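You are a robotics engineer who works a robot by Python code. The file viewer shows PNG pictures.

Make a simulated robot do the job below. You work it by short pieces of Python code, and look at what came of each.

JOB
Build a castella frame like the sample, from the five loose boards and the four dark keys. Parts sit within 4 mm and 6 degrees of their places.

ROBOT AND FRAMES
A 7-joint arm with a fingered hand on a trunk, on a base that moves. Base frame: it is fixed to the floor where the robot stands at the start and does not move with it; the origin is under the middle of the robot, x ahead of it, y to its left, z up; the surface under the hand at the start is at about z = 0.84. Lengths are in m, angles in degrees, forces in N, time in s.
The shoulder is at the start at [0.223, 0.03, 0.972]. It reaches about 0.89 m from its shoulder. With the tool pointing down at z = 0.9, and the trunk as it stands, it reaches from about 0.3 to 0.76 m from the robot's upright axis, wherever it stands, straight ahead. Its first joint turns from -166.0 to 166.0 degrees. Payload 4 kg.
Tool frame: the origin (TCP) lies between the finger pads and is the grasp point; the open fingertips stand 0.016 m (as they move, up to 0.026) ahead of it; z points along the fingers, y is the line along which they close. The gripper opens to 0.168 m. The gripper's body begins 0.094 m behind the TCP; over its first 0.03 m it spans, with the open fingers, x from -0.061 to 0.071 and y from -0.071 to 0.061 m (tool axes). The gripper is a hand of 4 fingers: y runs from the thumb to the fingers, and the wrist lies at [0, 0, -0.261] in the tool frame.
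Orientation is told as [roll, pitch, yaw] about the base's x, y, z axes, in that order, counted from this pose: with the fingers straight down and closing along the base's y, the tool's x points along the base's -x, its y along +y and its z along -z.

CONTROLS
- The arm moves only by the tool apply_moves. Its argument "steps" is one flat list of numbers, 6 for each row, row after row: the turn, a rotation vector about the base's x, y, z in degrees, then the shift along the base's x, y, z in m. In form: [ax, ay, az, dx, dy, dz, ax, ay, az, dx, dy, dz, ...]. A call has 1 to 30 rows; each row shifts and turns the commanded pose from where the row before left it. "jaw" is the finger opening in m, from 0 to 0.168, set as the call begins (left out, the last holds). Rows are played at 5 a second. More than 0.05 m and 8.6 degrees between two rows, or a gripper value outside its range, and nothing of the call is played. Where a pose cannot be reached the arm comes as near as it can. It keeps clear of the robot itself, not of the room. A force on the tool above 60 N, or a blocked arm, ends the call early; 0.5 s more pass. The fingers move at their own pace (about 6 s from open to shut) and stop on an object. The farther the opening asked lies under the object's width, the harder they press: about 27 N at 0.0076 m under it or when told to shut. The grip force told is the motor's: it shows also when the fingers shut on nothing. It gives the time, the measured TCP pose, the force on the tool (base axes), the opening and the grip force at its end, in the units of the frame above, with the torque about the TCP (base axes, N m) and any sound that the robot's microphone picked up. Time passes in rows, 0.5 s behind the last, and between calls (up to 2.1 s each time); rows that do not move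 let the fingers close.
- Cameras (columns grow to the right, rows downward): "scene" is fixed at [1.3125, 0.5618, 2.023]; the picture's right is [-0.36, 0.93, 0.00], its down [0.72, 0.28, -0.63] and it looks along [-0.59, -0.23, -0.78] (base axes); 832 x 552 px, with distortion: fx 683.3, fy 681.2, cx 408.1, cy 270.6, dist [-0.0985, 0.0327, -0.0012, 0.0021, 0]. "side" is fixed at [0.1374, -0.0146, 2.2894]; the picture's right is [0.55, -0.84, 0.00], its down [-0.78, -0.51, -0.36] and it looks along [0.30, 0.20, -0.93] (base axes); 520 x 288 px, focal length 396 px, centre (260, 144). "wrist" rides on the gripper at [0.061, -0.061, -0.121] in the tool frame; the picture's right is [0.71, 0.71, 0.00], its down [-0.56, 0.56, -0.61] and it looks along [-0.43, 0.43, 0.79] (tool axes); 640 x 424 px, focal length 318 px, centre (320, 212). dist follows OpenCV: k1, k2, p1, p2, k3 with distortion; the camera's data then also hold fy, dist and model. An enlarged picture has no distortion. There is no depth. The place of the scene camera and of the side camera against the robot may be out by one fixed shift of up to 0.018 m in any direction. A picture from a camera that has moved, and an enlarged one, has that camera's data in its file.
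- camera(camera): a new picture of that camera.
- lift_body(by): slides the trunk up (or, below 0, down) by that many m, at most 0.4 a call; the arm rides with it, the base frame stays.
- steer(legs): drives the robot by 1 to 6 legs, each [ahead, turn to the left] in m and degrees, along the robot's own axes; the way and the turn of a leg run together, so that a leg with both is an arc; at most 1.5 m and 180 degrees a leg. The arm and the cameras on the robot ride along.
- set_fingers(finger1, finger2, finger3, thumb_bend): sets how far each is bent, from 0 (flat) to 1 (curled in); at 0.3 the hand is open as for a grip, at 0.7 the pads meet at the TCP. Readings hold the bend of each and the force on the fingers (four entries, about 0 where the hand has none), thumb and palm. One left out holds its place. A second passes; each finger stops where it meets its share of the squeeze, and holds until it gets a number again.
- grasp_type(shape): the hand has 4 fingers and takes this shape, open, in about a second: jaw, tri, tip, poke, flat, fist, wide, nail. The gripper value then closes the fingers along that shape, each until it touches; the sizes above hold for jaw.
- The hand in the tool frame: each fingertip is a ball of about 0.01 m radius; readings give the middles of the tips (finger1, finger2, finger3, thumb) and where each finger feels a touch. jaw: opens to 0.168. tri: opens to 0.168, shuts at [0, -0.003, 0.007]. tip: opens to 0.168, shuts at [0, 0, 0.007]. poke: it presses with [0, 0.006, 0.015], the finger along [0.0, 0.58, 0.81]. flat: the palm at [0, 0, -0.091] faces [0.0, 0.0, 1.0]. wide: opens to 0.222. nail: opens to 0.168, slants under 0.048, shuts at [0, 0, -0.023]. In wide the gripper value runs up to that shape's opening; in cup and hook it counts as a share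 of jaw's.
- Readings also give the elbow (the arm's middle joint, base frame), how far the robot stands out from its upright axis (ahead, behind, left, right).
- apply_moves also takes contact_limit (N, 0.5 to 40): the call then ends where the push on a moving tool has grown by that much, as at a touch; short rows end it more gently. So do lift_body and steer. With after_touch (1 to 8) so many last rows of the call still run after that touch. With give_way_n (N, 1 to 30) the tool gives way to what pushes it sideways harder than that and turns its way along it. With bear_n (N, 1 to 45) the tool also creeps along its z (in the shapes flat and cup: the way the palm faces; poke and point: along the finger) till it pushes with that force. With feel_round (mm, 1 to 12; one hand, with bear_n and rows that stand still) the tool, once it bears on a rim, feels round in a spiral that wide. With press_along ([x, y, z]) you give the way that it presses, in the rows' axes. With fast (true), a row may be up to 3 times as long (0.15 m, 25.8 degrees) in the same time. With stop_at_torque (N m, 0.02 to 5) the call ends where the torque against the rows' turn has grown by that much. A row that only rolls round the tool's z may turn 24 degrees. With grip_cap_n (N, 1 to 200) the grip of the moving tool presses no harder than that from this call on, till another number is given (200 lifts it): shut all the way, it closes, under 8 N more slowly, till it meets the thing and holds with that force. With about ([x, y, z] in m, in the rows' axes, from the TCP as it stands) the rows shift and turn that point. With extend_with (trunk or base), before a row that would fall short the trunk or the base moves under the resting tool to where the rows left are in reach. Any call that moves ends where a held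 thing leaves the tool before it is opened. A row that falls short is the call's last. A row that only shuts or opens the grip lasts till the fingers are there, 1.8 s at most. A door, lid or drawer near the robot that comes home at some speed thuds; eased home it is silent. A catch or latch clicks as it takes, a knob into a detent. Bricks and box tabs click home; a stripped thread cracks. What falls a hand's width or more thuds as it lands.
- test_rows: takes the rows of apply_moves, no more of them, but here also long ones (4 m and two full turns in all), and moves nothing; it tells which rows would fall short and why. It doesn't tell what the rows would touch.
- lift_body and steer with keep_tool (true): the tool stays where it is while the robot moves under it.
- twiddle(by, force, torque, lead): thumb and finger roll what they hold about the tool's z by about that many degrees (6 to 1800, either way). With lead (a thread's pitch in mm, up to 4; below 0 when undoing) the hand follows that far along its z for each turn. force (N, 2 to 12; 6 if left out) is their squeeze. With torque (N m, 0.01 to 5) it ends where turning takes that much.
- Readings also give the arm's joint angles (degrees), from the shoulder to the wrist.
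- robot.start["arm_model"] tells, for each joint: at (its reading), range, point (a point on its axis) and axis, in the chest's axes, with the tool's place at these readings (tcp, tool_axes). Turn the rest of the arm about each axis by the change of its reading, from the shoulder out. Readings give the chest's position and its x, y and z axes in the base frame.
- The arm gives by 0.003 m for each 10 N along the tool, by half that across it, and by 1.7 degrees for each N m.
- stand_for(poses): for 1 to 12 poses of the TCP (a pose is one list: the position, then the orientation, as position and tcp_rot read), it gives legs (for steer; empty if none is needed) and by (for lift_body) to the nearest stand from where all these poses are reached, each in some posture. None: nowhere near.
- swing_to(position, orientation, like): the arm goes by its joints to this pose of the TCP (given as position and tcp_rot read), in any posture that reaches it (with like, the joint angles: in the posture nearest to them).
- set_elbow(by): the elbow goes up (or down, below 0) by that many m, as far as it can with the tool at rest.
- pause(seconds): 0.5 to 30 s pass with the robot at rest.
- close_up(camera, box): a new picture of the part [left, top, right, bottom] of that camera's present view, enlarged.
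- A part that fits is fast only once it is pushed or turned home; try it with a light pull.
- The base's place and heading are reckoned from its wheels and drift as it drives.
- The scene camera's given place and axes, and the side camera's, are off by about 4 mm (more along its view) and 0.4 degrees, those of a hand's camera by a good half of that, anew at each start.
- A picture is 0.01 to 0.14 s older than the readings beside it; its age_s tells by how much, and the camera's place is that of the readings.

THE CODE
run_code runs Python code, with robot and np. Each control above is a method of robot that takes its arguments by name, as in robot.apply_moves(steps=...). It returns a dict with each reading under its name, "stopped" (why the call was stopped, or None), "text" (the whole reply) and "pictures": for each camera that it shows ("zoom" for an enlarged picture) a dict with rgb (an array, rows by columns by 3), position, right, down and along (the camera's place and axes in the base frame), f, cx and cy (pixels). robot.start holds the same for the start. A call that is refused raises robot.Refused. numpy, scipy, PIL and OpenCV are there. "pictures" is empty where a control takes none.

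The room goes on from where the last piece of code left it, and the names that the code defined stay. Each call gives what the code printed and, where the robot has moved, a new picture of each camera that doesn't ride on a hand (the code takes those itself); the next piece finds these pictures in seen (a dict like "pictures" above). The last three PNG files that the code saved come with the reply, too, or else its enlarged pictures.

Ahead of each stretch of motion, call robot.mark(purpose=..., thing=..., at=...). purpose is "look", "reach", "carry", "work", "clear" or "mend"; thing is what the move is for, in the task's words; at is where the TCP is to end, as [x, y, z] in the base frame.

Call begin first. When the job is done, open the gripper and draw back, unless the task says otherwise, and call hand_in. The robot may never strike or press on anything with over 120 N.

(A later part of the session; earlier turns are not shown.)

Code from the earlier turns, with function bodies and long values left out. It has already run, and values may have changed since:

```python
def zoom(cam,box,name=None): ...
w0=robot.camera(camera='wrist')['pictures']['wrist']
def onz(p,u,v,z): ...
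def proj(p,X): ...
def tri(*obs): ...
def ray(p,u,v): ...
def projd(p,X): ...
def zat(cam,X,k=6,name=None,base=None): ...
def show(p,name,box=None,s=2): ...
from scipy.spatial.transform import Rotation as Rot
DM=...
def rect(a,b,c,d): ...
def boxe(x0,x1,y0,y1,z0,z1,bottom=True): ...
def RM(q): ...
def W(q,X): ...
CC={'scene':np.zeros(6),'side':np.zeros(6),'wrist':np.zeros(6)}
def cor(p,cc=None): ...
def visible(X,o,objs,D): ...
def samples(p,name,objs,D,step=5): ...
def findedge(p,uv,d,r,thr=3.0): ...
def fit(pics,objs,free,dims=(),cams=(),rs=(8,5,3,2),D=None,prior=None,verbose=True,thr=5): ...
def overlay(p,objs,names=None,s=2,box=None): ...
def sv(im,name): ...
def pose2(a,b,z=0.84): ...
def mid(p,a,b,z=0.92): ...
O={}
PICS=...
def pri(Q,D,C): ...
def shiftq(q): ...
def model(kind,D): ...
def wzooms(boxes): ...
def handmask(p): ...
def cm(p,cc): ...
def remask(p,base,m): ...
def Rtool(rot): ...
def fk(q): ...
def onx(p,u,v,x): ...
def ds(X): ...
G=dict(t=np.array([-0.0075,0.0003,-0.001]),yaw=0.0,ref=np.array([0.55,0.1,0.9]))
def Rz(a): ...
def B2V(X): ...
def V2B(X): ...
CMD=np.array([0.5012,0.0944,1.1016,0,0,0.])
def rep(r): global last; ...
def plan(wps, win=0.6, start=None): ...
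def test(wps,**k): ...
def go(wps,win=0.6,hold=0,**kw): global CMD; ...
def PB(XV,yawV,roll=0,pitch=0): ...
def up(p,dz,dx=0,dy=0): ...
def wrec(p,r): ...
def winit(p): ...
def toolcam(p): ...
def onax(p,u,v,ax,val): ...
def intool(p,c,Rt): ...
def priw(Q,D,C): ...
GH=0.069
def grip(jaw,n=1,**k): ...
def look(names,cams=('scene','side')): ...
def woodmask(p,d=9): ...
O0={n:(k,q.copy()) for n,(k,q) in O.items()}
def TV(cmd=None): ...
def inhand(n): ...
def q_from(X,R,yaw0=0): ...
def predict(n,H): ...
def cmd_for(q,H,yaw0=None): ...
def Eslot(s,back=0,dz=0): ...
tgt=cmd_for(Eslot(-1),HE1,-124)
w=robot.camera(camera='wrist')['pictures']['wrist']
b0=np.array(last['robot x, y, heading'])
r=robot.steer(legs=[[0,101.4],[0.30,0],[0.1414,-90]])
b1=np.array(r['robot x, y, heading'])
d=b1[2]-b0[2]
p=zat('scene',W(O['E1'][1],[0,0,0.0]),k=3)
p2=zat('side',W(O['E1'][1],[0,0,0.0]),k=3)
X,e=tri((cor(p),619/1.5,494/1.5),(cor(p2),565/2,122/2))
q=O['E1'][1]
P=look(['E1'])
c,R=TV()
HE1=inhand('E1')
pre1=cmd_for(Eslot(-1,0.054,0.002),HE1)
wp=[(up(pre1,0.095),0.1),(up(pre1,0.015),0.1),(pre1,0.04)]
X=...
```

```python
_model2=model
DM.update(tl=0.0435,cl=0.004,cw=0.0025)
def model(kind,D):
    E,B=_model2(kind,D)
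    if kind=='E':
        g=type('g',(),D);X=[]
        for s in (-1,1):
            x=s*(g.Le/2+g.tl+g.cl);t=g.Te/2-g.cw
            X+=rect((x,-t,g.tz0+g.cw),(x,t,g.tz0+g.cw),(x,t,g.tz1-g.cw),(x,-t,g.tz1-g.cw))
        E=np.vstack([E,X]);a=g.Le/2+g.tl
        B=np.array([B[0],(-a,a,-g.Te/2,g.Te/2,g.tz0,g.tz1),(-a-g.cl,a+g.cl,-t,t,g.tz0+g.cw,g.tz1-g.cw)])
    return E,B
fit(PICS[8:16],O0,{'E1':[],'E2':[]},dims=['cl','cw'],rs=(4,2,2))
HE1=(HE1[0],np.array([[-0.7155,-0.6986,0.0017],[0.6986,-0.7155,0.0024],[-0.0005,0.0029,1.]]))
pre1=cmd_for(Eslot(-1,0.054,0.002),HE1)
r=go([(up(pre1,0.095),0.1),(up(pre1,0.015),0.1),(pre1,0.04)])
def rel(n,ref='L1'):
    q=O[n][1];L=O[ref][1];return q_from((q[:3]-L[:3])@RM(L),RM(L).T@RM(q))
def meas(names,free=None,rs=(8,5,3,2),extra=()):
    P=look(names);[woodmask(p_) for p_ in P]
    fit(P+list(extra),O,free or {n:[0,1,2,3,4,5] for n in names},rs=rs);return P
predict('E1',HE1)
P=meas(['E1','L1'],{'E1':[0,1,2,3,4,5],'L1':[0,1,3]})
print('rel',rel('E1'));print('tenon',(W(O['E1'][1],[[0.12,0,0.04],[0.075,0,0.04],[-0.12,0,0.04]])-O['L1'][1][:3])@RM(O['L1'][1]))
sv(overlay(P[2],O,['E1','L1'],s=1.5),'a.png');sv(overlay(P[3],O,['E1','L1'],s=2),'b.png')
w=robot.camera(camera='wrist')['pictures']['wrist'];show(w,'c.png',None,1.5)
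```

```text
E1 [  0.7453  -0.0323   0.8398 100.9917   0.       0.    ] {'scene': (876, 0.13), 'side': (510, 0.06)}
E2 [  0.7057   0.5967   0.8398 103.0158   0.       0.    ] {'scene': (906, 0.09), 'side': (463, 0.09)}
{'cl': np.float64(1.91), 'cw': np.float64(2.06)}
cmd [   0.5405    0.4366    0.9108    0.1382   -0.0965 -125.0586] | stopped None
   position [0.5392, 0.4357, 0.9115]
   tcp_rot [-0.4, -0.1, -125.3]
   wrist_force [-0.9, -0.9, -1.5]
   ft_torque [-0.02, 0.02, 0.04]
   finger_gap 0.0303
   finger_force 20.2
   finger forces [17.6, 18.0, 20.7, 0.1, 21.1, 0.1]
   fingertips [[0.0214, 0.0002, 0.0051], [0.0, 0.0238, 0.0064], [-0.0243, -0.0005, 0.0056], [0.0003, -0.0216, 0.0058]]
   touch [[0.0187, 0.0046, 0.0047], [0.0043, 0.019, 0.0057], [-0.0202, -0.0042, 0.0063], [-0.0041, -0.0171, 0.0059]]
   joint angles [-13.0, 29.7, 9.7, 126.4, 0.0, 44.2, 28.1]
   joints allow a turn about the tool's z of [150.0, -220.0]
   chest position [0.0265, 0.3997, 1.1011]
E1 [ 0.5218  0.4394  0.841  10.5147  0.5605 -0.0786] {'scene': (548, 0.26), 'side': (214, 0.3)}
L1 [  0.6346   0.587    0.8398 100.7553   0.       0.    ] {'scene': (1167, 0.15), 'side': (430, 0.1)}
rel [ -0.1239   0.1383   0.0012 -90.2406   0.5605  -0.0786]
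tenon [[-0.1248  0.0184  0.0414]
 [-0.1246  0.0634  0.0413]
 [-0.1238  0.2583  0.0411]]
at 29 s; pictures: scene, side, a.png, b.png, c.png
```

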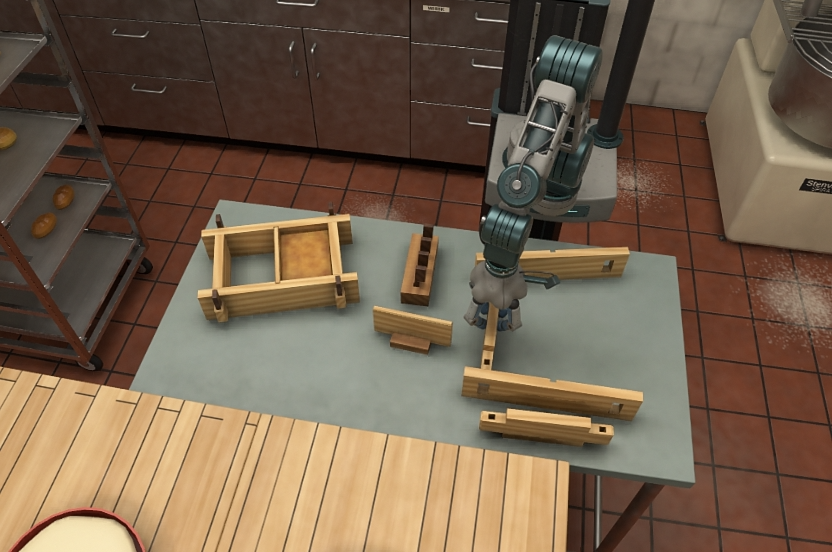

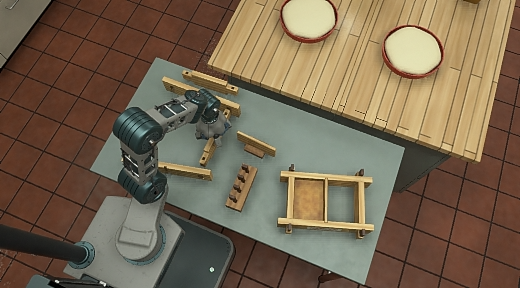

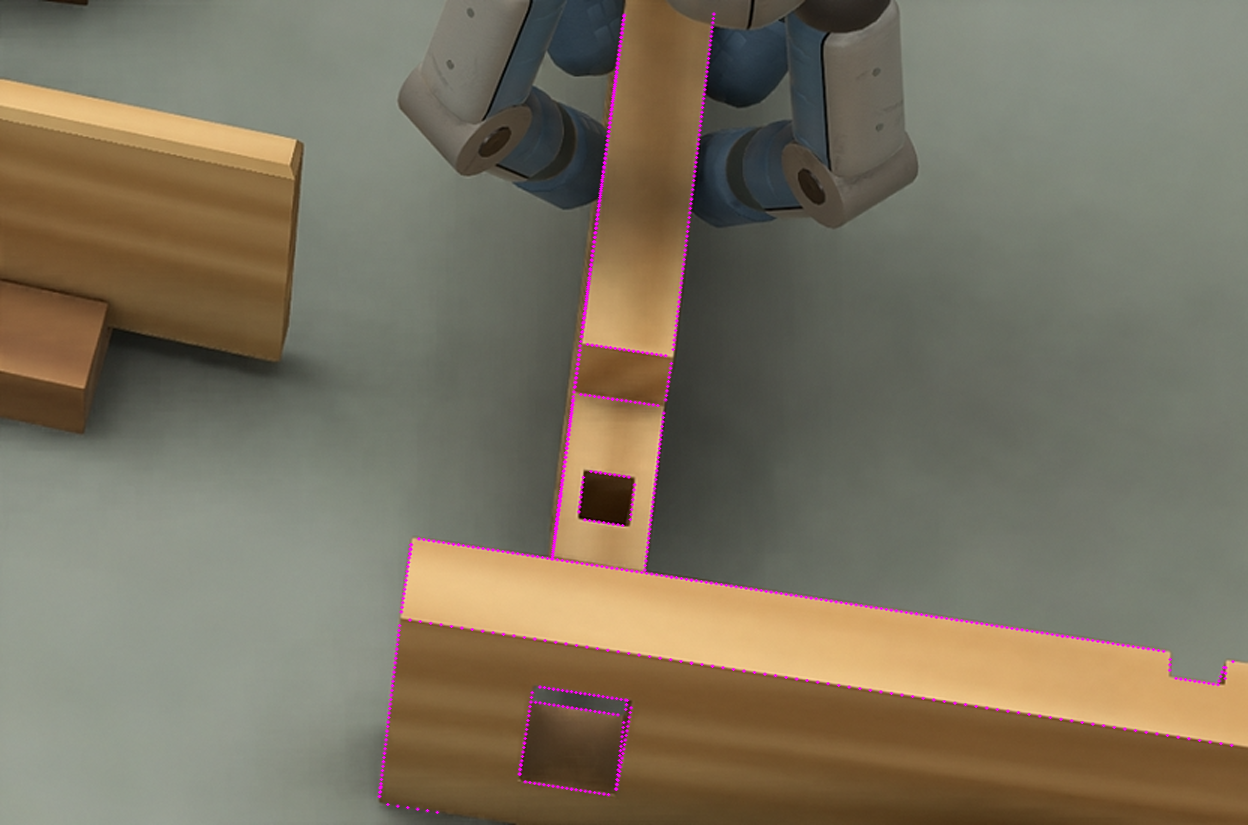

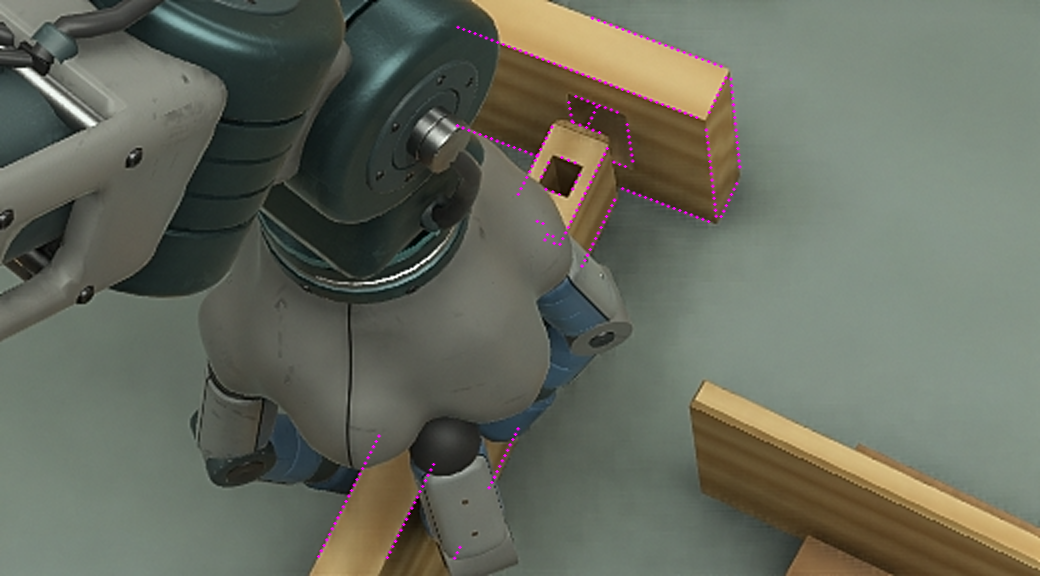

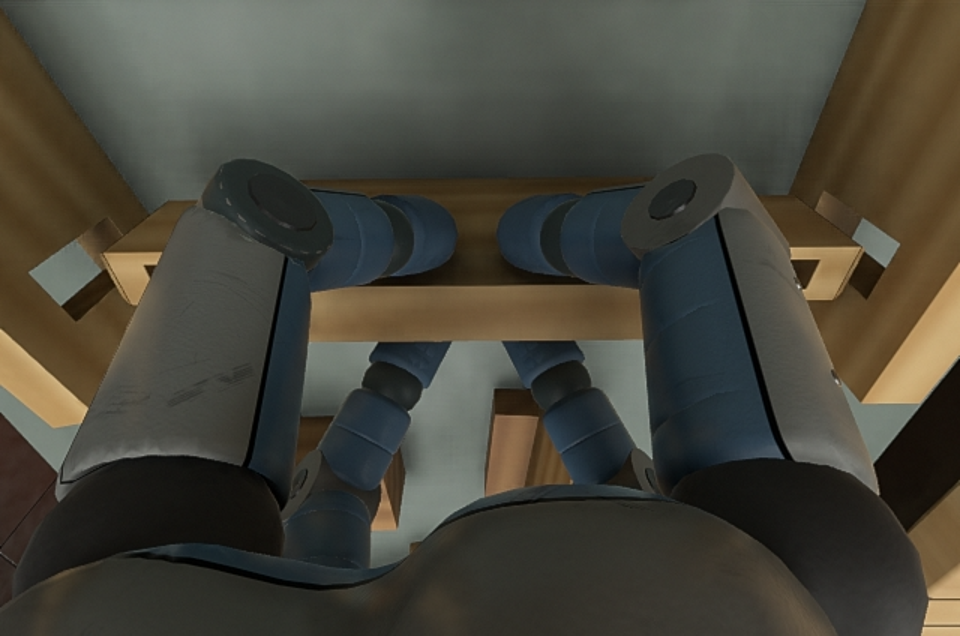

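```python
ECAM=np.array([0.061,-0.061,-0.121])+0.004*np.array([-.7071,.7071,0])+0.00105*np.array([.7071,.7071,0])+[0,0,0.0012]
ACAM=np.array([[.7071,.7071,0],[-.5582,.5582,-.6139],[-.4341,.4341,.7894]]).T
def handcaps(body=True):
    c,R=TV();Rt=R@np.diag([-1.,1,-1]);C=[]
    for tip,u in zip(last['fingertips'],[(1,0),(0,1),(-1,0),(0,-1)]):
        r=np.hypot(tip[0],tip[1]);b=np.array([0.046,-0.098]);t=np.array([r,tip[2]]);d=np.linalg.norm(t-b);l1,l2=0.052,0.0645
        a=(l1*l1-l2*l2+d*d)/2/d;h=np.sqrt(max(l1*l1-a*a,0));e=(t-b)/d;k=b+a*e+h*np.array([e[1],-e[0]])
        f=lambda p:c+Rt@np.array([p[0]*u[0],p[0]*u[1],p[1]])
        t2=t+(k-t)/l2*0.003
        C+=[(f(b),f(k),0.0165),(f(k),f(k)+1e-5,0.02),(f(k),f((k+t)/2),0.0145),(f(k),f(t2),0.0128)]
    if body:
        f=lambda p:c+Rt@np.array(p,float)
        for u in [(1,0),(0,1),(-1,0),(0,-1),(.7,.7),(-.7,.7),(.7,-.7),(-.7,-.7)]:
            C.append((f([u[0]*.035,u[1]*.035,-0.118]),f([0,0,-0.15]),0.028))
        C+=[(f([0,0,-0.15]),f([0,0,-0.27]),0.042),(f([0,0,-0.25]),f([0,0,-0.262]),0.06),(f([0,0,-0.14]),f([0.075,-0.075,-0.135]),0.02)]
        el=B2V(last['elbow']);wr=f([0,0,-0.261]);d=el-wr;d[2]=0;j5=wr+0.075*d/np.linalg.norm(d)
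        C+=[(j5,j5+[0,0,0.08],0.06),(j5+[0,0,0.06],el,0.06),(el,el+1e-5,0.085)]
    return C
def capvis(X,o,C):
    vis=np.ones(len(X),bool);d=o-X;L=np.linalg.norm(d,axis=1);d=d/L[:,None]
    for a,b,r in C:
        for t in np.linspace(0,1,max(2,int(np.linalg.norm(b-a)/r*3))):
            v=a+(b-a)*t-X;s=np.clip((v*d).sum(1),0,L);vis&=np.linalg.norm(v-d*s[:,None],axis=1)>r
    return vis
from scipy.spatial import cKDTree
_samples=samples
SEP=[6]
def samples(p,name,objs,D,step=5):
    I,Tt,uv,d=_samples(p,name,objs,D,step)
    if len(I)==0: return I,Tt,uv,d
    ok=np.ones(len(I),bool)
    E=model(objs[name][0],D)[0];Xl=E[I,0]+(E[I,1]-E[I,0])*Tt[:,None]
    if 'caps' in p: ok&=capvis(W(objs[name][1],Xl),cor(p)['position'],p['caps'])
    for i,j in cKDTree(uv).query_pairs(SEP[0]*(0.6 if p['cam']=='side' else 1)+2):
        if I[i]!=I[j] and abs(d[i]@d[j])>0.95:
            if abs(Xl[i,2]-Xl[j,2])>0.012: ok[i if Xl[i,2]<Xl[j,2] else j]=False
            else: ok[i]=ok[j]=False
    return I[ok],Tt[ok],uv[ok],d[ok]
def wpics(boxes):
    c,R=TV();Rt=R@np.diag([-1.,1,-1]);A=Rt@ACAM;out=[]
    m=np.zeros((424,640),np.uint8);m[318:]=1
    for b in boxes:
        p=zoom('wrist',b) if b else robot.camera(camera='wrist')['pictures']['wrist']
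        p.update(cam='wrist',position=c+Rt@ECAM,right=A[:,0],down=A[:,1],along=A[:,2],caps=handcaps(False));remask(p,w0,m);out.append(p)
    CC['wrist']=np.zeros(6)
    return out
def priw(Q,D,C): return C['wrist']/[.002,.002,.002,.4,.4,.4]*0.7
def meas(names,free=None,rs=(8,5,3,2),wb=None,pre=None):
    P=look(names);C=handcaps()
    for p_ in P: p_['caps']=C
    free=free or {n:[0,1,2,3,4,5] for n in names}
    fit(P,O,{n:f for n,f in free.items() if f},rs=rs,verbose=not wb)
    Wp=[]
    if wb:
        Wp=wpics([None]+wb)
        fit(Wp[:1],O,{n:[] for n in free},cams=['wrist'],rs=(8,5,3),prior=priw,verbose=False)
        fit(P+Wp[1:],O,free,cams=['wrist'],rs=(5,3,2),prior=priw)
    return P,Wp
def tenon(n,ref='L1'): print('rel',rel(n,ref));print((W(O[n][1],[[0.12,0,0.04],[-0.12,0,0.04]])-O[ref][1][:3])@RM(O[ref][1]))
P,Wp=meas(['E1','L1'],{'E1':[0,1,2,3,4,5],'L1':[],'L2':[]},wb=[[400,0,640,160],[400,125,640,285],[0,0,240,160],[0,125,240,285],[190,90,450,262]])
tenon('E1')
sv(overlay(Wp[0],O,s=2),'a.png');sv(overlay(Wp[2],O,s=2),'b.png')
```

```text
E1 [ 0.5217  0.4379  0.8416 10.7225 -0.49    0.2538] {'scene': (353, 0.13), 'side': (168, 0.12), 'wrist': (196, 0.1)}
L1 [  0.6346   0.587    0.8398 100.7553   0.       0.    ] {'scene': (1094, 0.17), 'side': (287, 0.11), 'wrist': (104, 0.15)}
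L2 [  0.3232   0.5142   0.8398 113.6684   0.       0.    ] {'side': (96, 0.1), 'wrist': (68, 0.09)}
wrist [-0.0001  0.0007  0.0007  0.2841  0.0088 -0.2057]
rel [ -0.1254   0.1387   0.0018 -90.0328  -0.49     0.2538]
[[-0.1252  0.0185  0.0413]
 [-0.125   0.2585  0.0423]]
at 29 s; pictures: a.png, b.png
```

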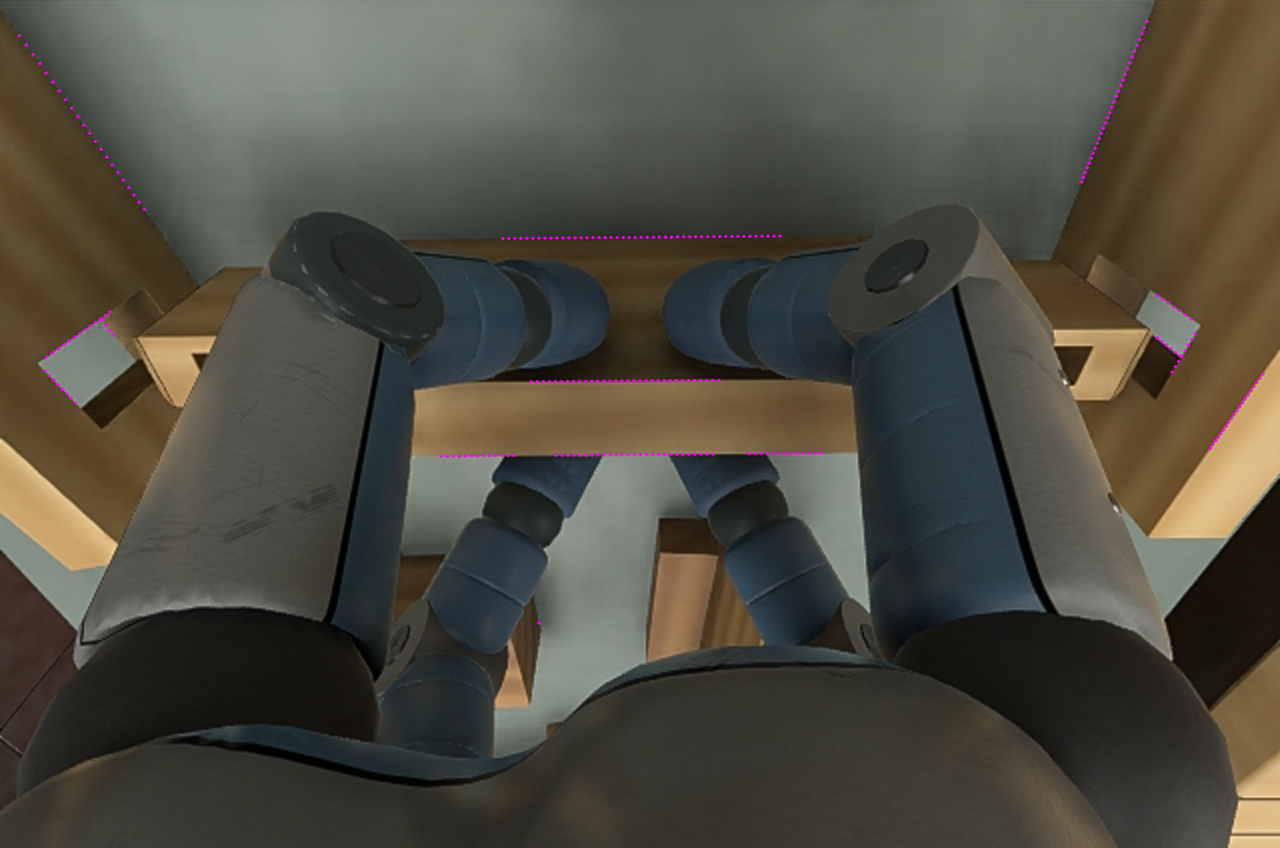

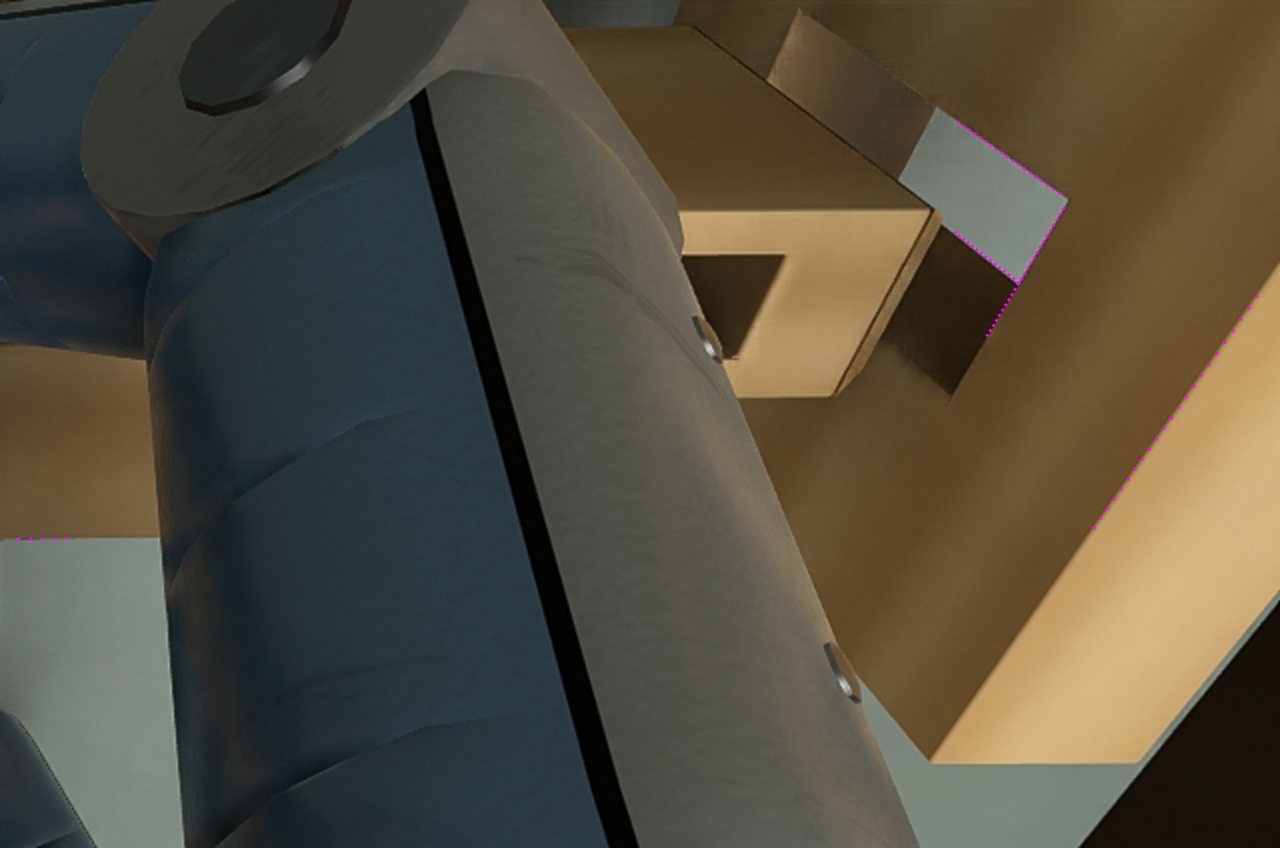

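```python
_hc=handcaps
def handcaps(body=True):
    C=_hc(body)
    if not body:
        c,R=TV();ax=R[:,2]
        def inw(p,k):
            v=p-c;v=v-ax*(v@ax);return p-k*v/np.linalg.norm(v)
        out=[]
        for i,(a,b,r) in enumerate(C):
            j=i%4
            out.append([(inw(a,.001),inw(b,.002),0.014),(inw(a,.002),inw(b,.002),0.0165),(inw(a,.002),b,0.0135),(inw(a,.002),b,0.0125)][j])
        return out
    return C
P,Wp=meas(['E1','L1'],{'E1':[0,1,2,3,4,5],'L1':[],'L2':[]},rs=(2,),wb=[[400,0,640,160],[400,125,640,285],[0,0,240,160],[0,125,240,285],[190,90,450,262]])
tenon('E1')
sv(overlay(Wp[0],O,s=2),'a.png')
```

```text
E1 [ 0.5217  0.4379  0.8416 10.7145 -0.4584  0.269 ] {'scene': (358, 0.11), 'side': (168, 0.11), 'wrist': (292, 0.11)}
L1 [  0.6346   0.587    0.8398 100.7553   0.       0.    ] {'scene': (1094, 0.17), 'side': (289, 0.11), 'wrist': (216, 0.25)}
L2 [  0.3232   0.5142   0.8398 113.6684   0.       0.    ] {'side': (96, 0.1), 'wrist': (174, 0.21)}
wrist [ 0.0004  0.0008  0.0008  0.3284 -0.1011 -0.2212]
rel [ -0.1254   0.1387   0.0018 -90.0408  -0.4584   0.269 ]
[[-0.1252  0.0185  0.0413]
 [-0.125   0.2585  0.0424]]
at 29 s; pictures: a.png
```

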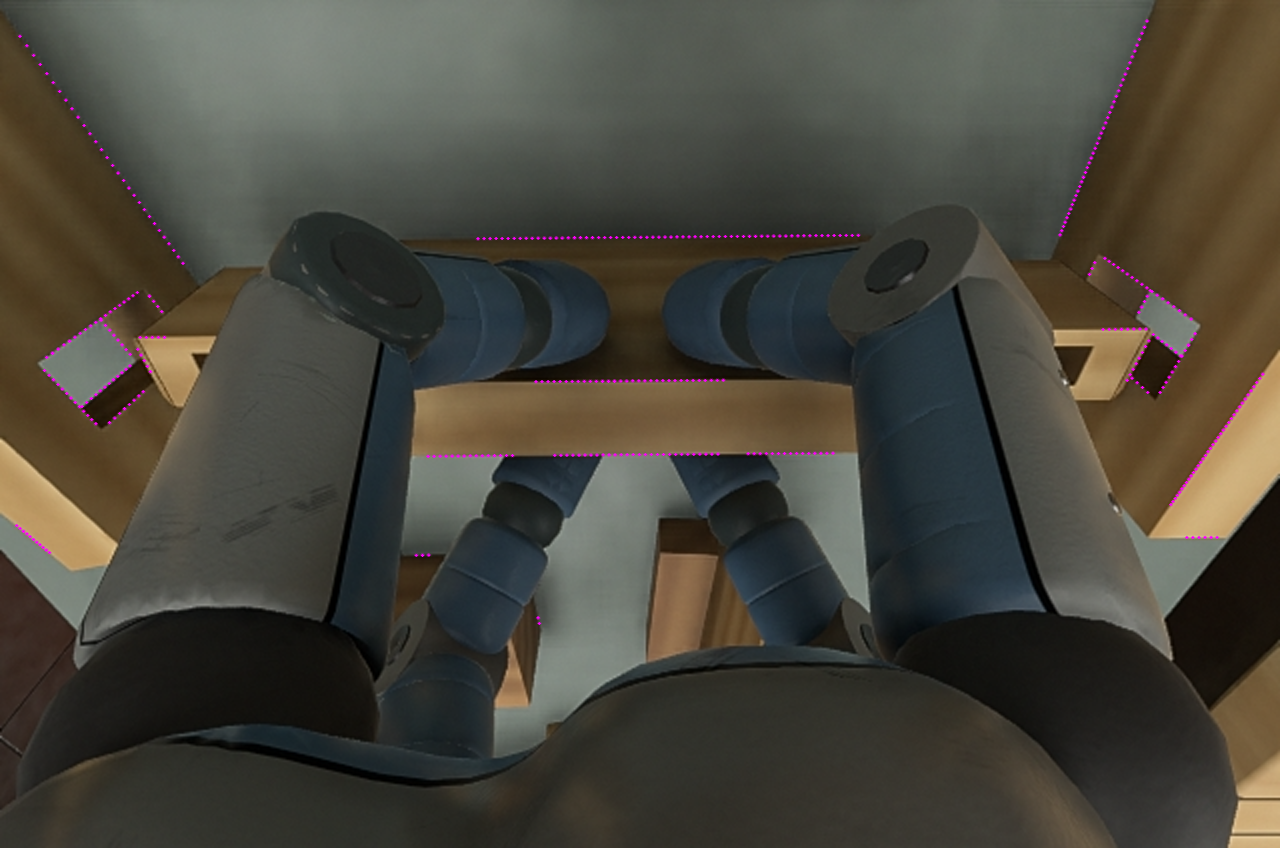

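```python
WBE=[[400,0,640,160],[400,125,640,285],[0,0,240,160],[0,125,240,285],[190,90,450,262]]
HE1=inhand('E1')
T=cmd_for(Eslot(-1,0.0462,0.0002),HE1)
robot.mark(purpose='work',thing='first end board into the far long board',at=cmd_for(Eslot(-1),HE1)[:3].tolist())
go([(T,0.02)],win=0.4)
predict('E1',HE1)
P,Wp=meas(['E1','L1'],{'E1':[0,1,2,3,4,5],'L1':[],'L2':[]},rs=(4,2),wb=WBE);tenon('E1')
sv(overlay(Wp[2],O,s=1.5),'a.png')
```

```text
cmd [   0.5476    0.4378    0.9092   -0.0012    0.4164 -125.0193] | stopped None
   position [0.545, 0.4367, 0.9114]
   tcp_rot [-0.1, 0.2, -125.3]
   wrist_force [0.5, 0.4, -1.2]
   ft_torque [0.0, 0.04, 0.01]
   finger_gap 0.0302
   finger_force 20.1
   finger forces [17.6, 18.2, 20.5, 0.1, 20.9, 0.0]
   fingertips [[0.0214, 0.0002, 0.0051], [0.0, 0.0238, 0.0064], [-0.0243, -0.0005, 0.0056], [0.0003, -0.0216, 0.0058]]
   touch [[0.0179, 0.0043, 0.0041], [0.0036, 0.019, 0.0053], [-0.0208, -0.0037, 0.0056], [-0.0041, -0.0171, 0.0058]]
   joint angles [-12.9, 29.5, 10.6, 125.5, -0.4, 43.8, 28.5]
   joints allow a turn about the tool's z of [150.0, -220.0]
   chest position [0.0265, 0.3997, 1.1011]
E1 [ 0.5283  0.4395  0.8403 10.7009 -0.2877 -0.2141] {'scene': (367, 0.13), 'side': (160, 0.12), 'wrist': (341, 0.16)}
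L1 [  0.6346   0.587    0.8398 100.7553   0.       0.    ] {'scene': (1117, 0.16), 'side': (271, 0.12), 'wrist': (190, 0.21)}
L2 [  0.3232   0.5142   0.8398 113.6684   0.       0.    ] {'side': (67, 0.06), 'wrist': (190, 0.18)}
wrist [-0.0005 -0.0002  0.0003 -0.0451 -0.0905 -0.0828]
rel [ -0.125    0.1319   0.0005 -90.0544  -0.2877  -0.2141]
[[-0.125   0.0121  0.041 ]
 [-0.1247  0.2521  0.0401]]
at 30 s; pictures: scene, side, a.png
```

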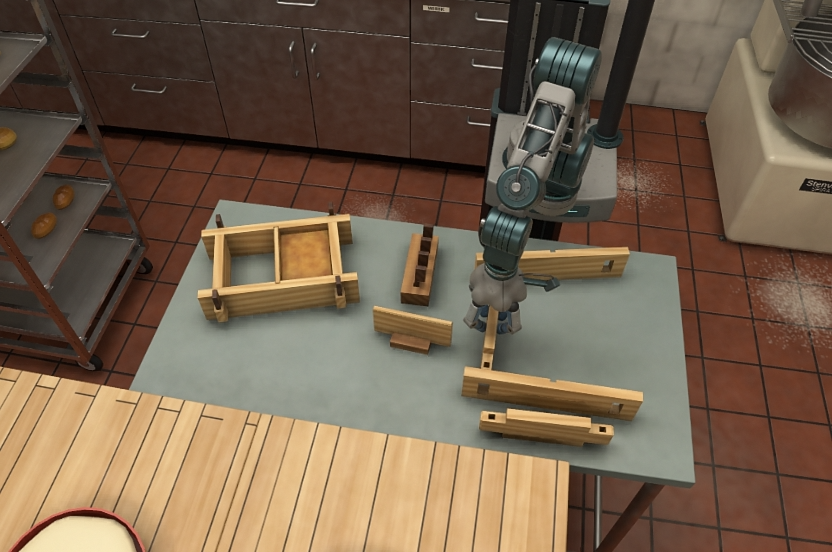

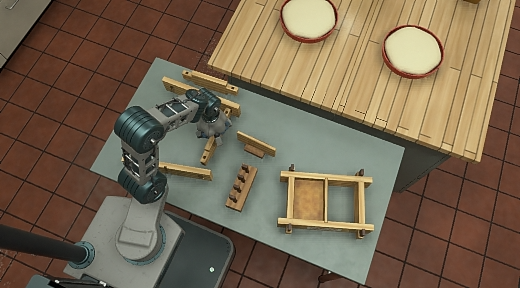

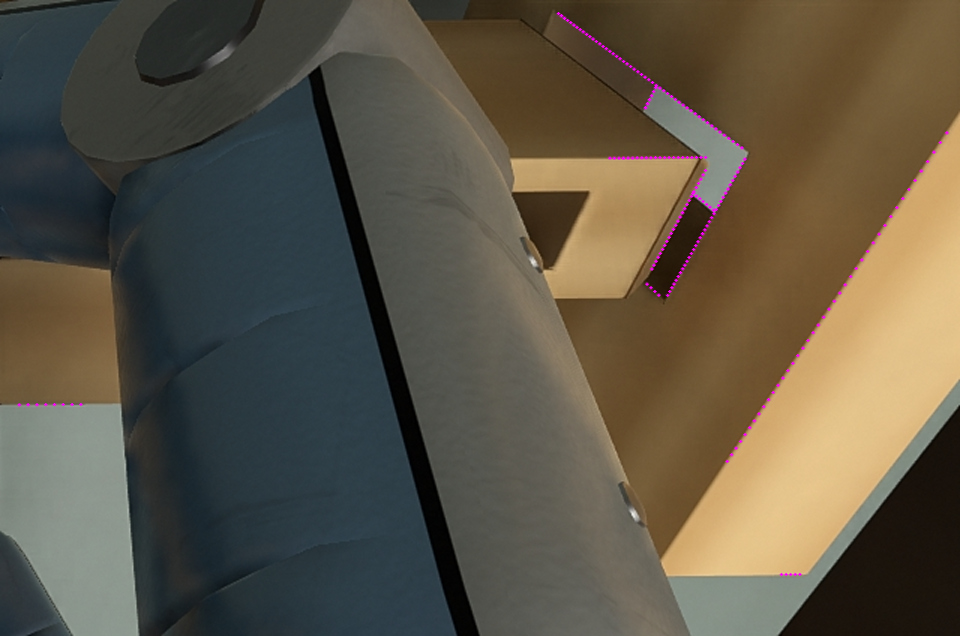

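```python
DM['tl']=0.0422;DM['cl']=0.0032
HE1=inhand('E1')
go([(cmd_for(Eslot(-1,0.0455,-0.0002),HE1),0.005),(cmd_for(Eslot(-1,0.033,-0.0002),HE1),0.015)],win=0.4)
predict('E1',HE1)
P,Wp=meas(['E1','L1'],{'E1':[0,1,2,3,4,5],'L1':[0,1,2,3,4],'L2':[]},rs=(8,4,2),wb=WBE);tenon('E1')
sv(overlay(Wp[2],O,s=1.5),'a.png')
```

```text
cmd [   0.5617    0.4401    0.9085   -0.3565    0.465  -124.967 ] | stopped None
   position [0.5595, 0.4391, 0.9097]
   tcp_rot [-0.5, 0.6, -125.2]
   wrist_force [0.0, -1.2, -0.4]
   ft_torque [-0.04, 0.01, 0.03]
   finger_gap 0.0302
   finger_force 19.9
   finger forces [17.7, 18.4, 20.7, 0.1, 21.4, 0.0]
   fingertips [[0.0214, 0.0002, 0.0051], [0.0, 0.0238, 0.0064], [-0.0243, -0.0005, 0.0056], [0.0003, -0.0216, 0.0058]]
   touch [[0.0179, 0.0049, 0.0048], [0.0033, 0.0195, 0.0065], [-0.0202, -0.0045, 0.0063], [-0.0043, -0.0166, 0.0062]]
   joint angles [-12.5, 28.6, 13.2, 122.0, -0.9, 45.0, 29.4]
   joints allow a turn about the tool's z of [150.0, -220.0]
   chest position [0.0264, 0.3997, 1.1011]
E1 [ 0.5418  0.4427  0.8398 10.7058  0.0599  0.0802] {'scene': (346, 0.13), 'side': (135, 0.12), 'wrist': (348, 0.13)}
L1 [  0.6345   0.5869   0.8397 100.7825  -0.0053   0.    ] {'scene': (1115, 0.08), 'side': (218, 0.07), 'wrist': (115, 0.07)}
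L2 [  0.3232   0.5142   0.8398 113.6684   0.       0.    ] {'scene': (11, 0.33), 'side': (31, 0.04), 'wrist': (189, 0.26)}
wrist [-0.0004  0.     -0.0002  0.1494 -0.0987 -0.0483]
rel [ -0.1243   0.118    0.0001 -90.0766   0.0599   0.0856]
[[-0.1245 -0.002   0.0399]
 [-0.1242  0.238   0.0402]]
at 33 s; pictures: scene, side, a.png
```

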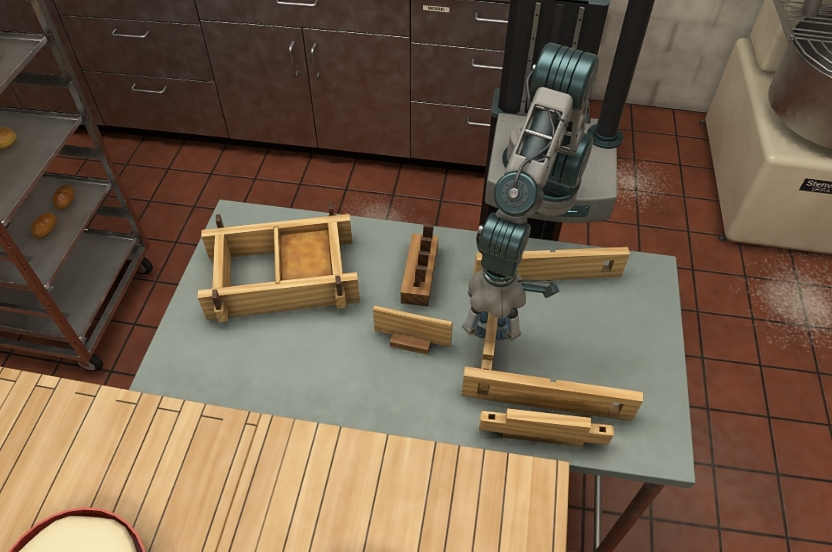

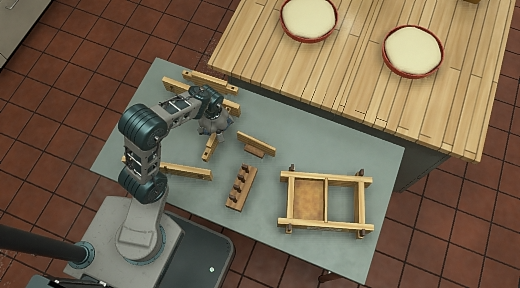

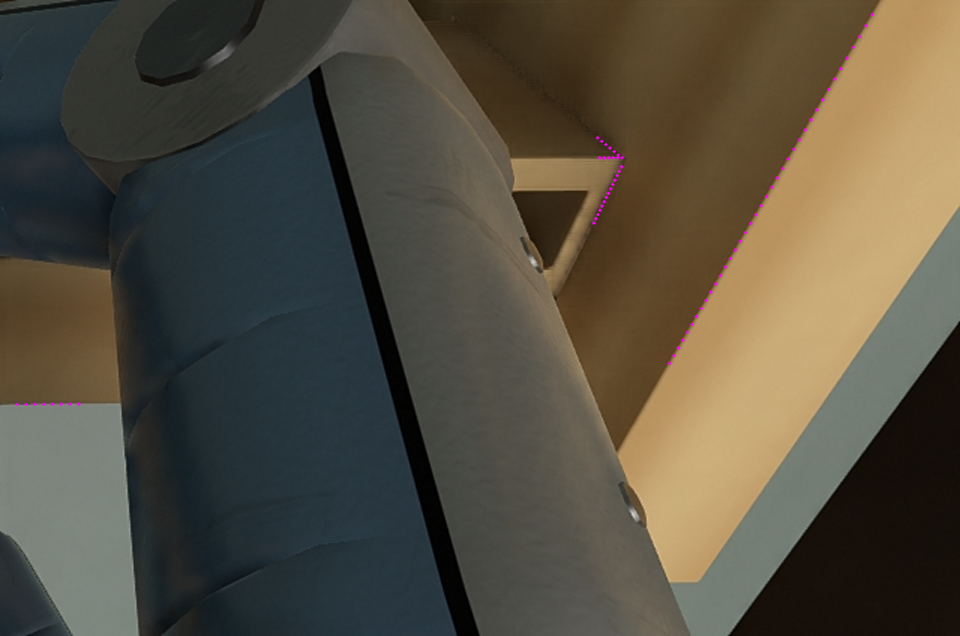

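```python
HE1=inhand('E1')
go([(cmd_for(Eslot(-1.0008,0.030,0.0),HE1),0.01),(cmd_for(Eslot(-1.0008,0.005,0.0),HE1),0.025),(cmd_for(Eslot(-1.0008,0.0,0.0),HE1),0.012)],win=0.4)
predict('E1',HE1)
P,Wp=meas(['E1','L1'],{'E1':[0,1,2,3,4,5],'L1':[0,1,2,3,4],'L2':[]},rs=(8,4,2),wb=WBE);tenon('E1')
sv(overlay(P[4],O,s=1.5),'a.png')
```

```text
cmd [   0.5944    0.4456    0.9085   -0.2576    0.4803 -124.8896] | stopped None
   position [0.5906, 0.4443, 0.9111]
   tcp_rot [-0.5, 0.6, -125.2]
   wrist_force [-1.0, -0.5, 0.2]
   ft_torque [0.01, 0.04, 0.0]
   finger_gap 0.0303
   finger_force 20.2
   finger forces [17.6, 18.2, 20.8, 0.0, 21.5, 0.0]
   fingertips [[0.0214, 0.0002, 0.0051], [0.0, 0.0238, 0.0064], [-0.0243, -0.0005, 0.0056], [0.0003, -0.0216, 0.0058]]
   touch [[0.018, 0.005, 0.0049], [0.0045, 0.0192, 0.006], [-0.0202, -0.0043, 0.0061], [-0.0044, -0.017, 0.0058]]
   joint angles [-11.9, 26.3, 18.8, 113.8, -1.0, 47.6, 31.2]
   joints allow a turn about the tool's z of [150.0, -220.0]
   chest position [0.0264, 0.3997, 1.1011]
E1 [ 0.5747  0.4484  0.84   10.6922  0.0136  0.0163] {'scene': (376, 0.17), 'side': (136, 0.1), 'wrist': (366, 0.19)}
L1 [  0.6346   0.5869   0.8397 100.8516  -0.0047   0.    ] {'scene': (1126, 0.08), 'side': (116, 0.09), 'wrist': (92, 0.04)}
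L2 [  0.3232   0.5142   0.8398 113.6684   0.       0.    ] {'scene': (16, 0.2), 'wrist': (81, 0.08)}
wrist [-0.0003  0.0001 -0.0002  0.1981 -0.1236 -0.0038]
rel [ -0.1248   0.0849   0.0003 -90.1594   0.0136   0.021 ]
[[-0.1251 -0.0351  0.0403]
 [-0.1244  0.2049  0.0404]]
at 35 s; pictures: scene, side, a.png
```

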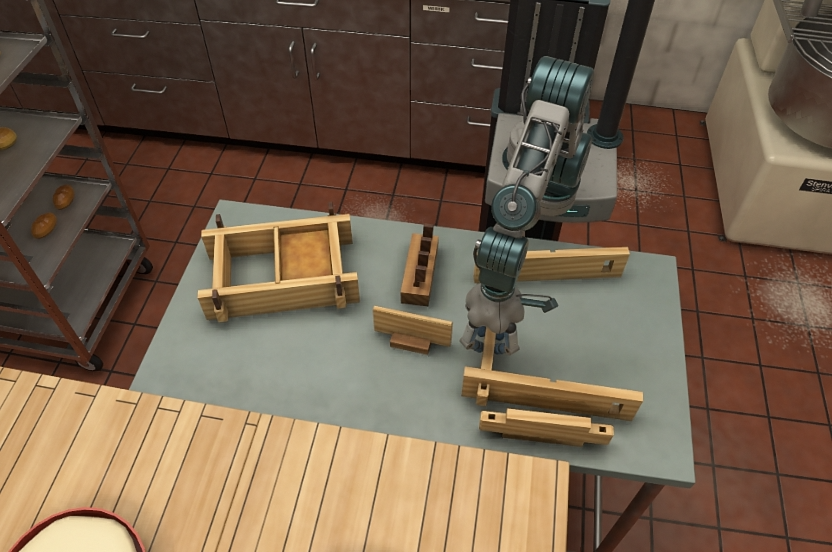

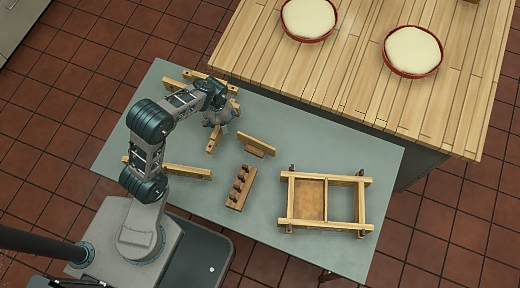

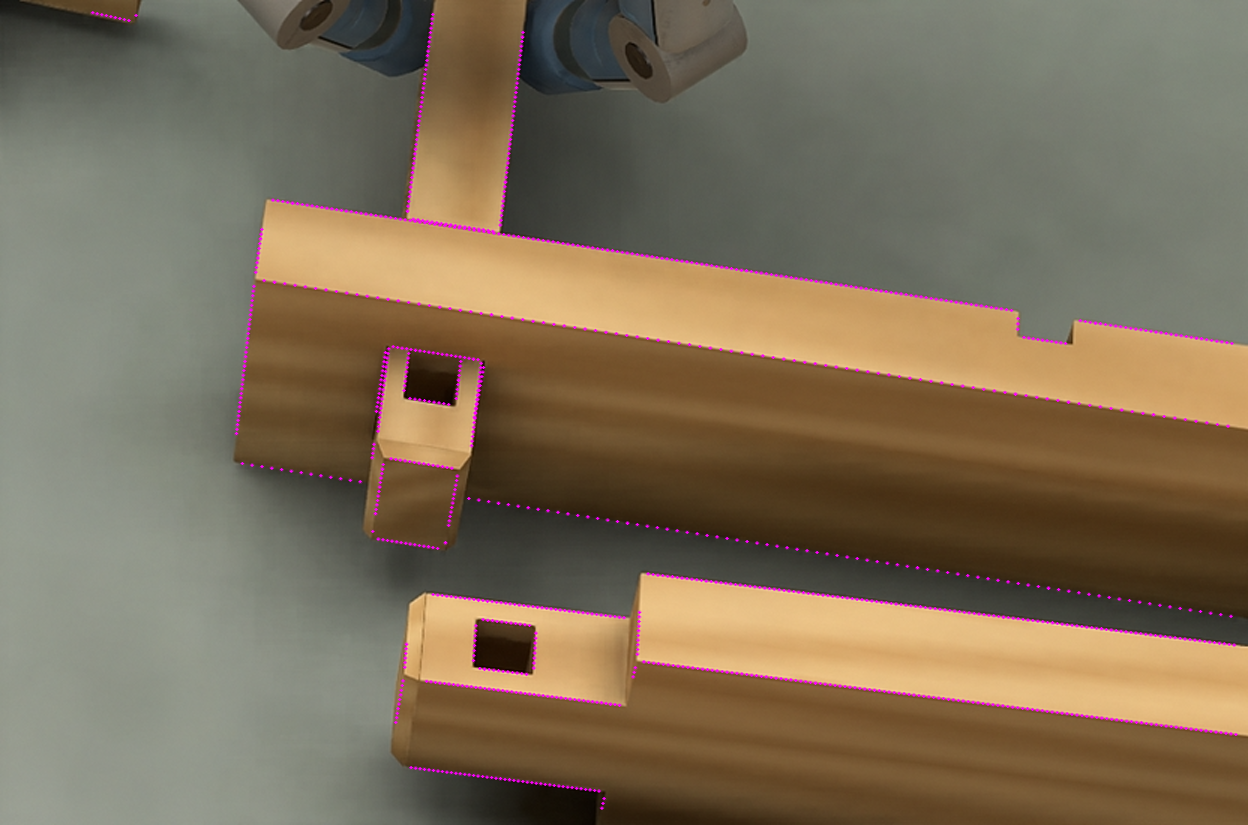

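```python
robot.mark(purpose='clear',thing='first end board',at=up(CMD,0.05)[:3].tolist())
grip(0.052)
gE2=PB(W(O['E2'][1],[0,0,GH]),O['E2'][1][3]-135)
robot.mark(purpose='reach',thing='second end board',at=gE2[:3].tolist())
wp=[(up(CMD,0.055),0.08),(up(gE2,0.065),0.12,42),(up(gE2,0.038),0.06)]
go(wp)
P,Wp=meas(['E1','L1','E2'],{'E1':[0,1,2,3],'L1':[0,1,3],'E2':[]},rs=(4,2),wb=[[150,70,330,190],[310,70,490,190],[60,0,300,120],[340,0,580,120]]);tenon('E1')
def handV():
    pc=cor(Wp[0]);A=np.array([pc['right'],pc['down'],pc['along']]).T;Rt=A@Rot.from_rotvec(RCAM,degrees=True).as_matrix().T@ACAM.T
    c=pc['position']-Rt@ECAM;print('hand err',c-TV()[0],Rot.from_matrix(Rt@np.diag([-1.,1,-1])@TV()[1].T).as_rotvec(degrees=True));return c
RCAM=np.array([0.0,-0.02,0.05])
handV()
sv(overlay(Wp[0],O,s=1.5),'a.png')
```

```text
cmd [   0.5944    0.4456    0.9085   -0.2576    0.4803 -124.8896] | stopped None
   position [0.5907, 0.4443, 0.911]
   tcp_rot [-0.5, 0.6, -125.2]
   wrist_force [-0.6, -0.3, -0.2]
   mean force [-0.06, -0.2, 0.2]
   ft_torque [0.02, 0.02, 0.01]
   finger_gap 0.0544
   finger_force 0.0
   finger forces [0.0, 0.1, 0.0, 0.0, 0.1, 0.0]
   fingertips [[0.0358, -0.0001, 0.0057], [-0.0002, 0.036, 0.006], [-0.0359, 0.0003, 0.0056], [0.0001, -0.0359, 0.0058]]
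   joint angles [-11.9, 26.3, 18.8, 113.8, -1.0, 47.5, 31.2]
   joints allow a turn about the tool's z of [150.0, -220.0]
   chest position [0.0264, 0.3997, 1.1011]
cmd [  0.7265   0.5931   0.9471   0.       0.     -32.1444] | stopped None
   position [0.7252, 0.592, 0.947]
   tcp_rot [-0.1, -0.1, -32.4]
   wrist_force [-0.4, 0.6, -0.2]
   ft_torque [0.03, 0.01, -0.01]
   finger_gap 0.0543
   finger_force 0.2
   finger forces [0.0, 0.1, 0.1, 0.1, 0.0, 0.1]
   fingertips [[0.0358, -0.0001, 0.0057], [-0.0002, 0.036, 0.006], [-0.0346, -0.0003, 0.0053], [0.0001, -0.0359, 0.0058]]
   joint angles [-5.9, -0.9, 46.1, 60.8, 0.6, 73.0, -41.9]
   joints allow a turn about the tool's z of [220.0, -130.0]
   chest position [0.0265, 0.3998, 1.1011]
E1 [ 0.5747  0.4484  0.84   10.7079  0.0136  0.0163] {'scene': (593, 0.14), 'side': (402, 0.14), 'wrist': (93, 0.06)}
L1 [  0.6346   0.5869   0.8397 100.8499  -0.0047   0.    ] {'scene': (988, 0.12), 'side': (820, 0.08), 'wrist': (88, 0.1)}
E2 [  0.7057   0.5967   0.8398 103.0158   0.       0.    ] {'scene': (997, 0.14), 'side': (506, 0.08), 'wrist': (424, 0.19)}
wrist [ 0.001  -0.002  -0.0003 -0.0016  0.0206 -0.1918]
rel [ -0.1248   0.0849   0.0003 -90.142    0.0136   0.021 ]
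[[-0.1251 -0.0351  0.0403]
 [-0.1245  0.2049  0.0404]]
hand err [-0.0019  0.0007 -0.001 ] [-0.1131 -0.0278  0.2158]
at 41 s; pictures: scene, side, a.png
```

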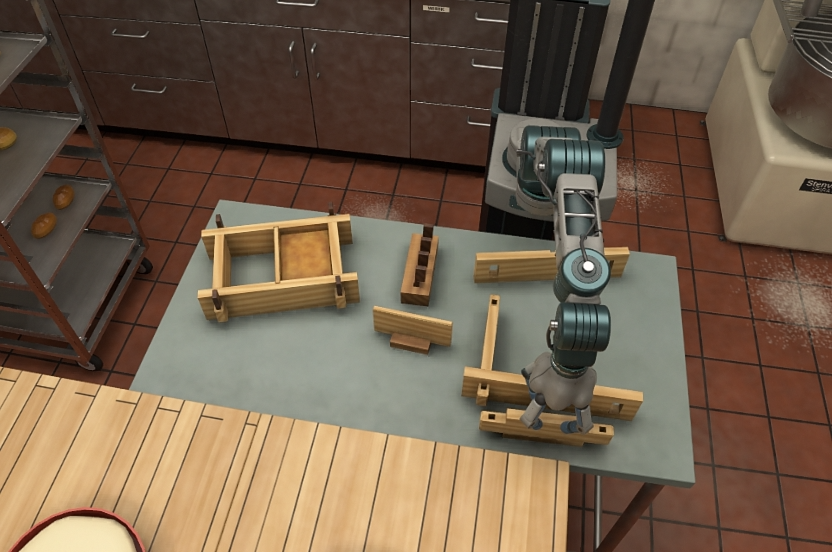

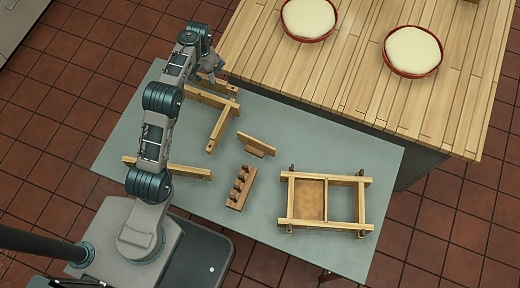

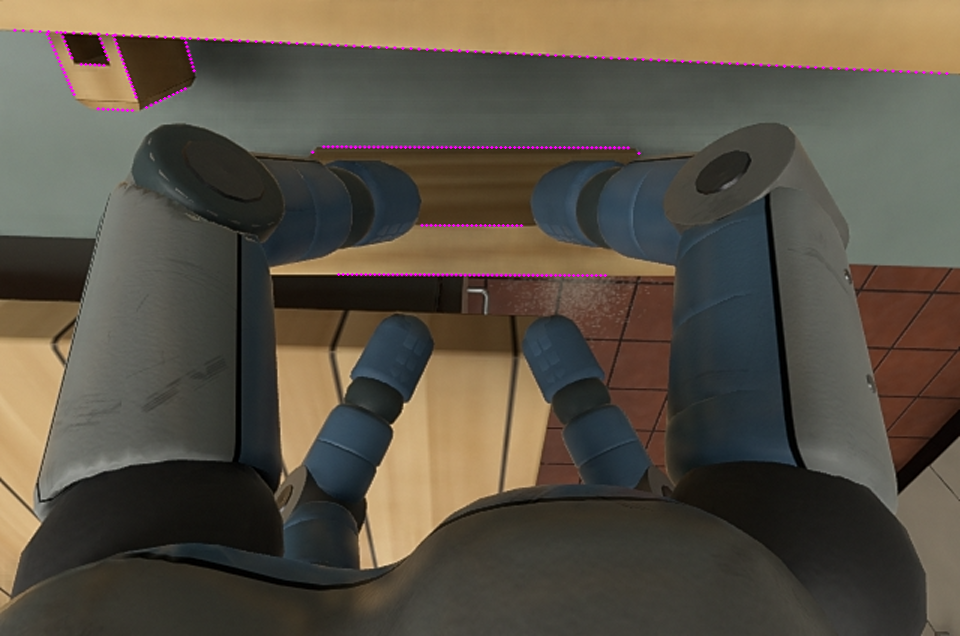

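```python
gE2=gE2+[0.0017,-0.0006,0.0005,0,0,-0.15]
go([(gE2,0.05)])
grip(0.0,grip_cap_n=20)
P,Wp=meas(['E2'],{'E2':[0,1,2,3,4,5]})
HE2=inhand('E2');print(HE2)
pre2=cmd_for(Eslot(1,0.054,0.002),HE2,-124)
wp=[(up(CMD,0.03),0.06),(up(CMD,0.118,-0.003),0.12),(up(pre2,0.118),0.15,42),(up(pre2,0.015),0.12),(pre2,0.05)];test(wp)
```

```text
cmd [  0.7282   0.5925   0.9096   0.       0.     -32.2944] | stopped None
   position [0.727, 0.5926, 0.9108]
   tcp_rot [-0.1, -0.1, -32.4]
   wrist_force [0.3, -0.5, -0.7]
   ft_torque [-0.01, 0.0, 0.02]
   finger_gap 0.0543
   finger_force 0.0
   finger forces [0.0, 0.0, 0.0, 0.0, 0.1, 0.1]
   fingertips [[0.0358, -0.0001, 0.0057], [-0.0002, 0.036, 0.006], [-0.0346, -0.0003, 0.0053], [0.0001, -0.0359, 0.0058]]
   joint angles [-5.7, -1.0, 48.9, 63.4, 0.4, 67.7, -41.8]
   joints allow a turn about the tool's z of [220.0, -130.0]
   chest position [0.0265, 0.3998, 1.1011]
cmd [  0.7282   0.5925   0.9096   0.       0.     -32.2944] | stopped None
   position [0.7269, 0.5924, 0.9103]
   tcp_rot [-0.1, -0.1, -32.4]
   wrist_force [0.3, -0.4, -0.1]
   mean force [-0.05, -0.02, 0.16]
   ft_torque [0.01, 0.01, -0.02]
   finger_gap 0.0335
   finger_force 20.1
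   finger forces [17.2, 17.5, 18.3, 0.1, 18.7, 0.0]
   fingertips [[0.0232, 0.0, 0.0044], [0.0006, 0.023, 0.0059], [-0.0241, -0.0004, 0.0047], [-0.0005, -0.0231, 0.0049]]
   touch [[0.0188, 0.0037, 0.0048], [0.0039, 0.0187, 0.0061], [-0.0181, -0.0039, 0.0051], [-0.0046, -0.0191, 0.005]]
   joint angles [-5.7, -1.0, 48.9, 63.4, 0.4, 67.6, -41.8]
   joints allow a turn about the tool's z of [220.0, -130.0]
   chest position [0.0265, 0.3998, 1.1011]
E2 [  0.7053   0.5965   0.8405 103.0751   0.6214   0.1231] {'scene': (490, 0.09), 'side': (240, 0.12)}
(array([-0.0019, -0.0007, -0.0688]), array([[-0.7097, -0.7045,  0.0061],
       [ 0.7045, -0.7096,  0.0092],
       [-0.0021,  0.0108,  0.9999]]))
26 every row is in reach
at 45 s; pictures: scene, side, 233_zoom.png, 234_zoom.png, 235_zoom.png
```

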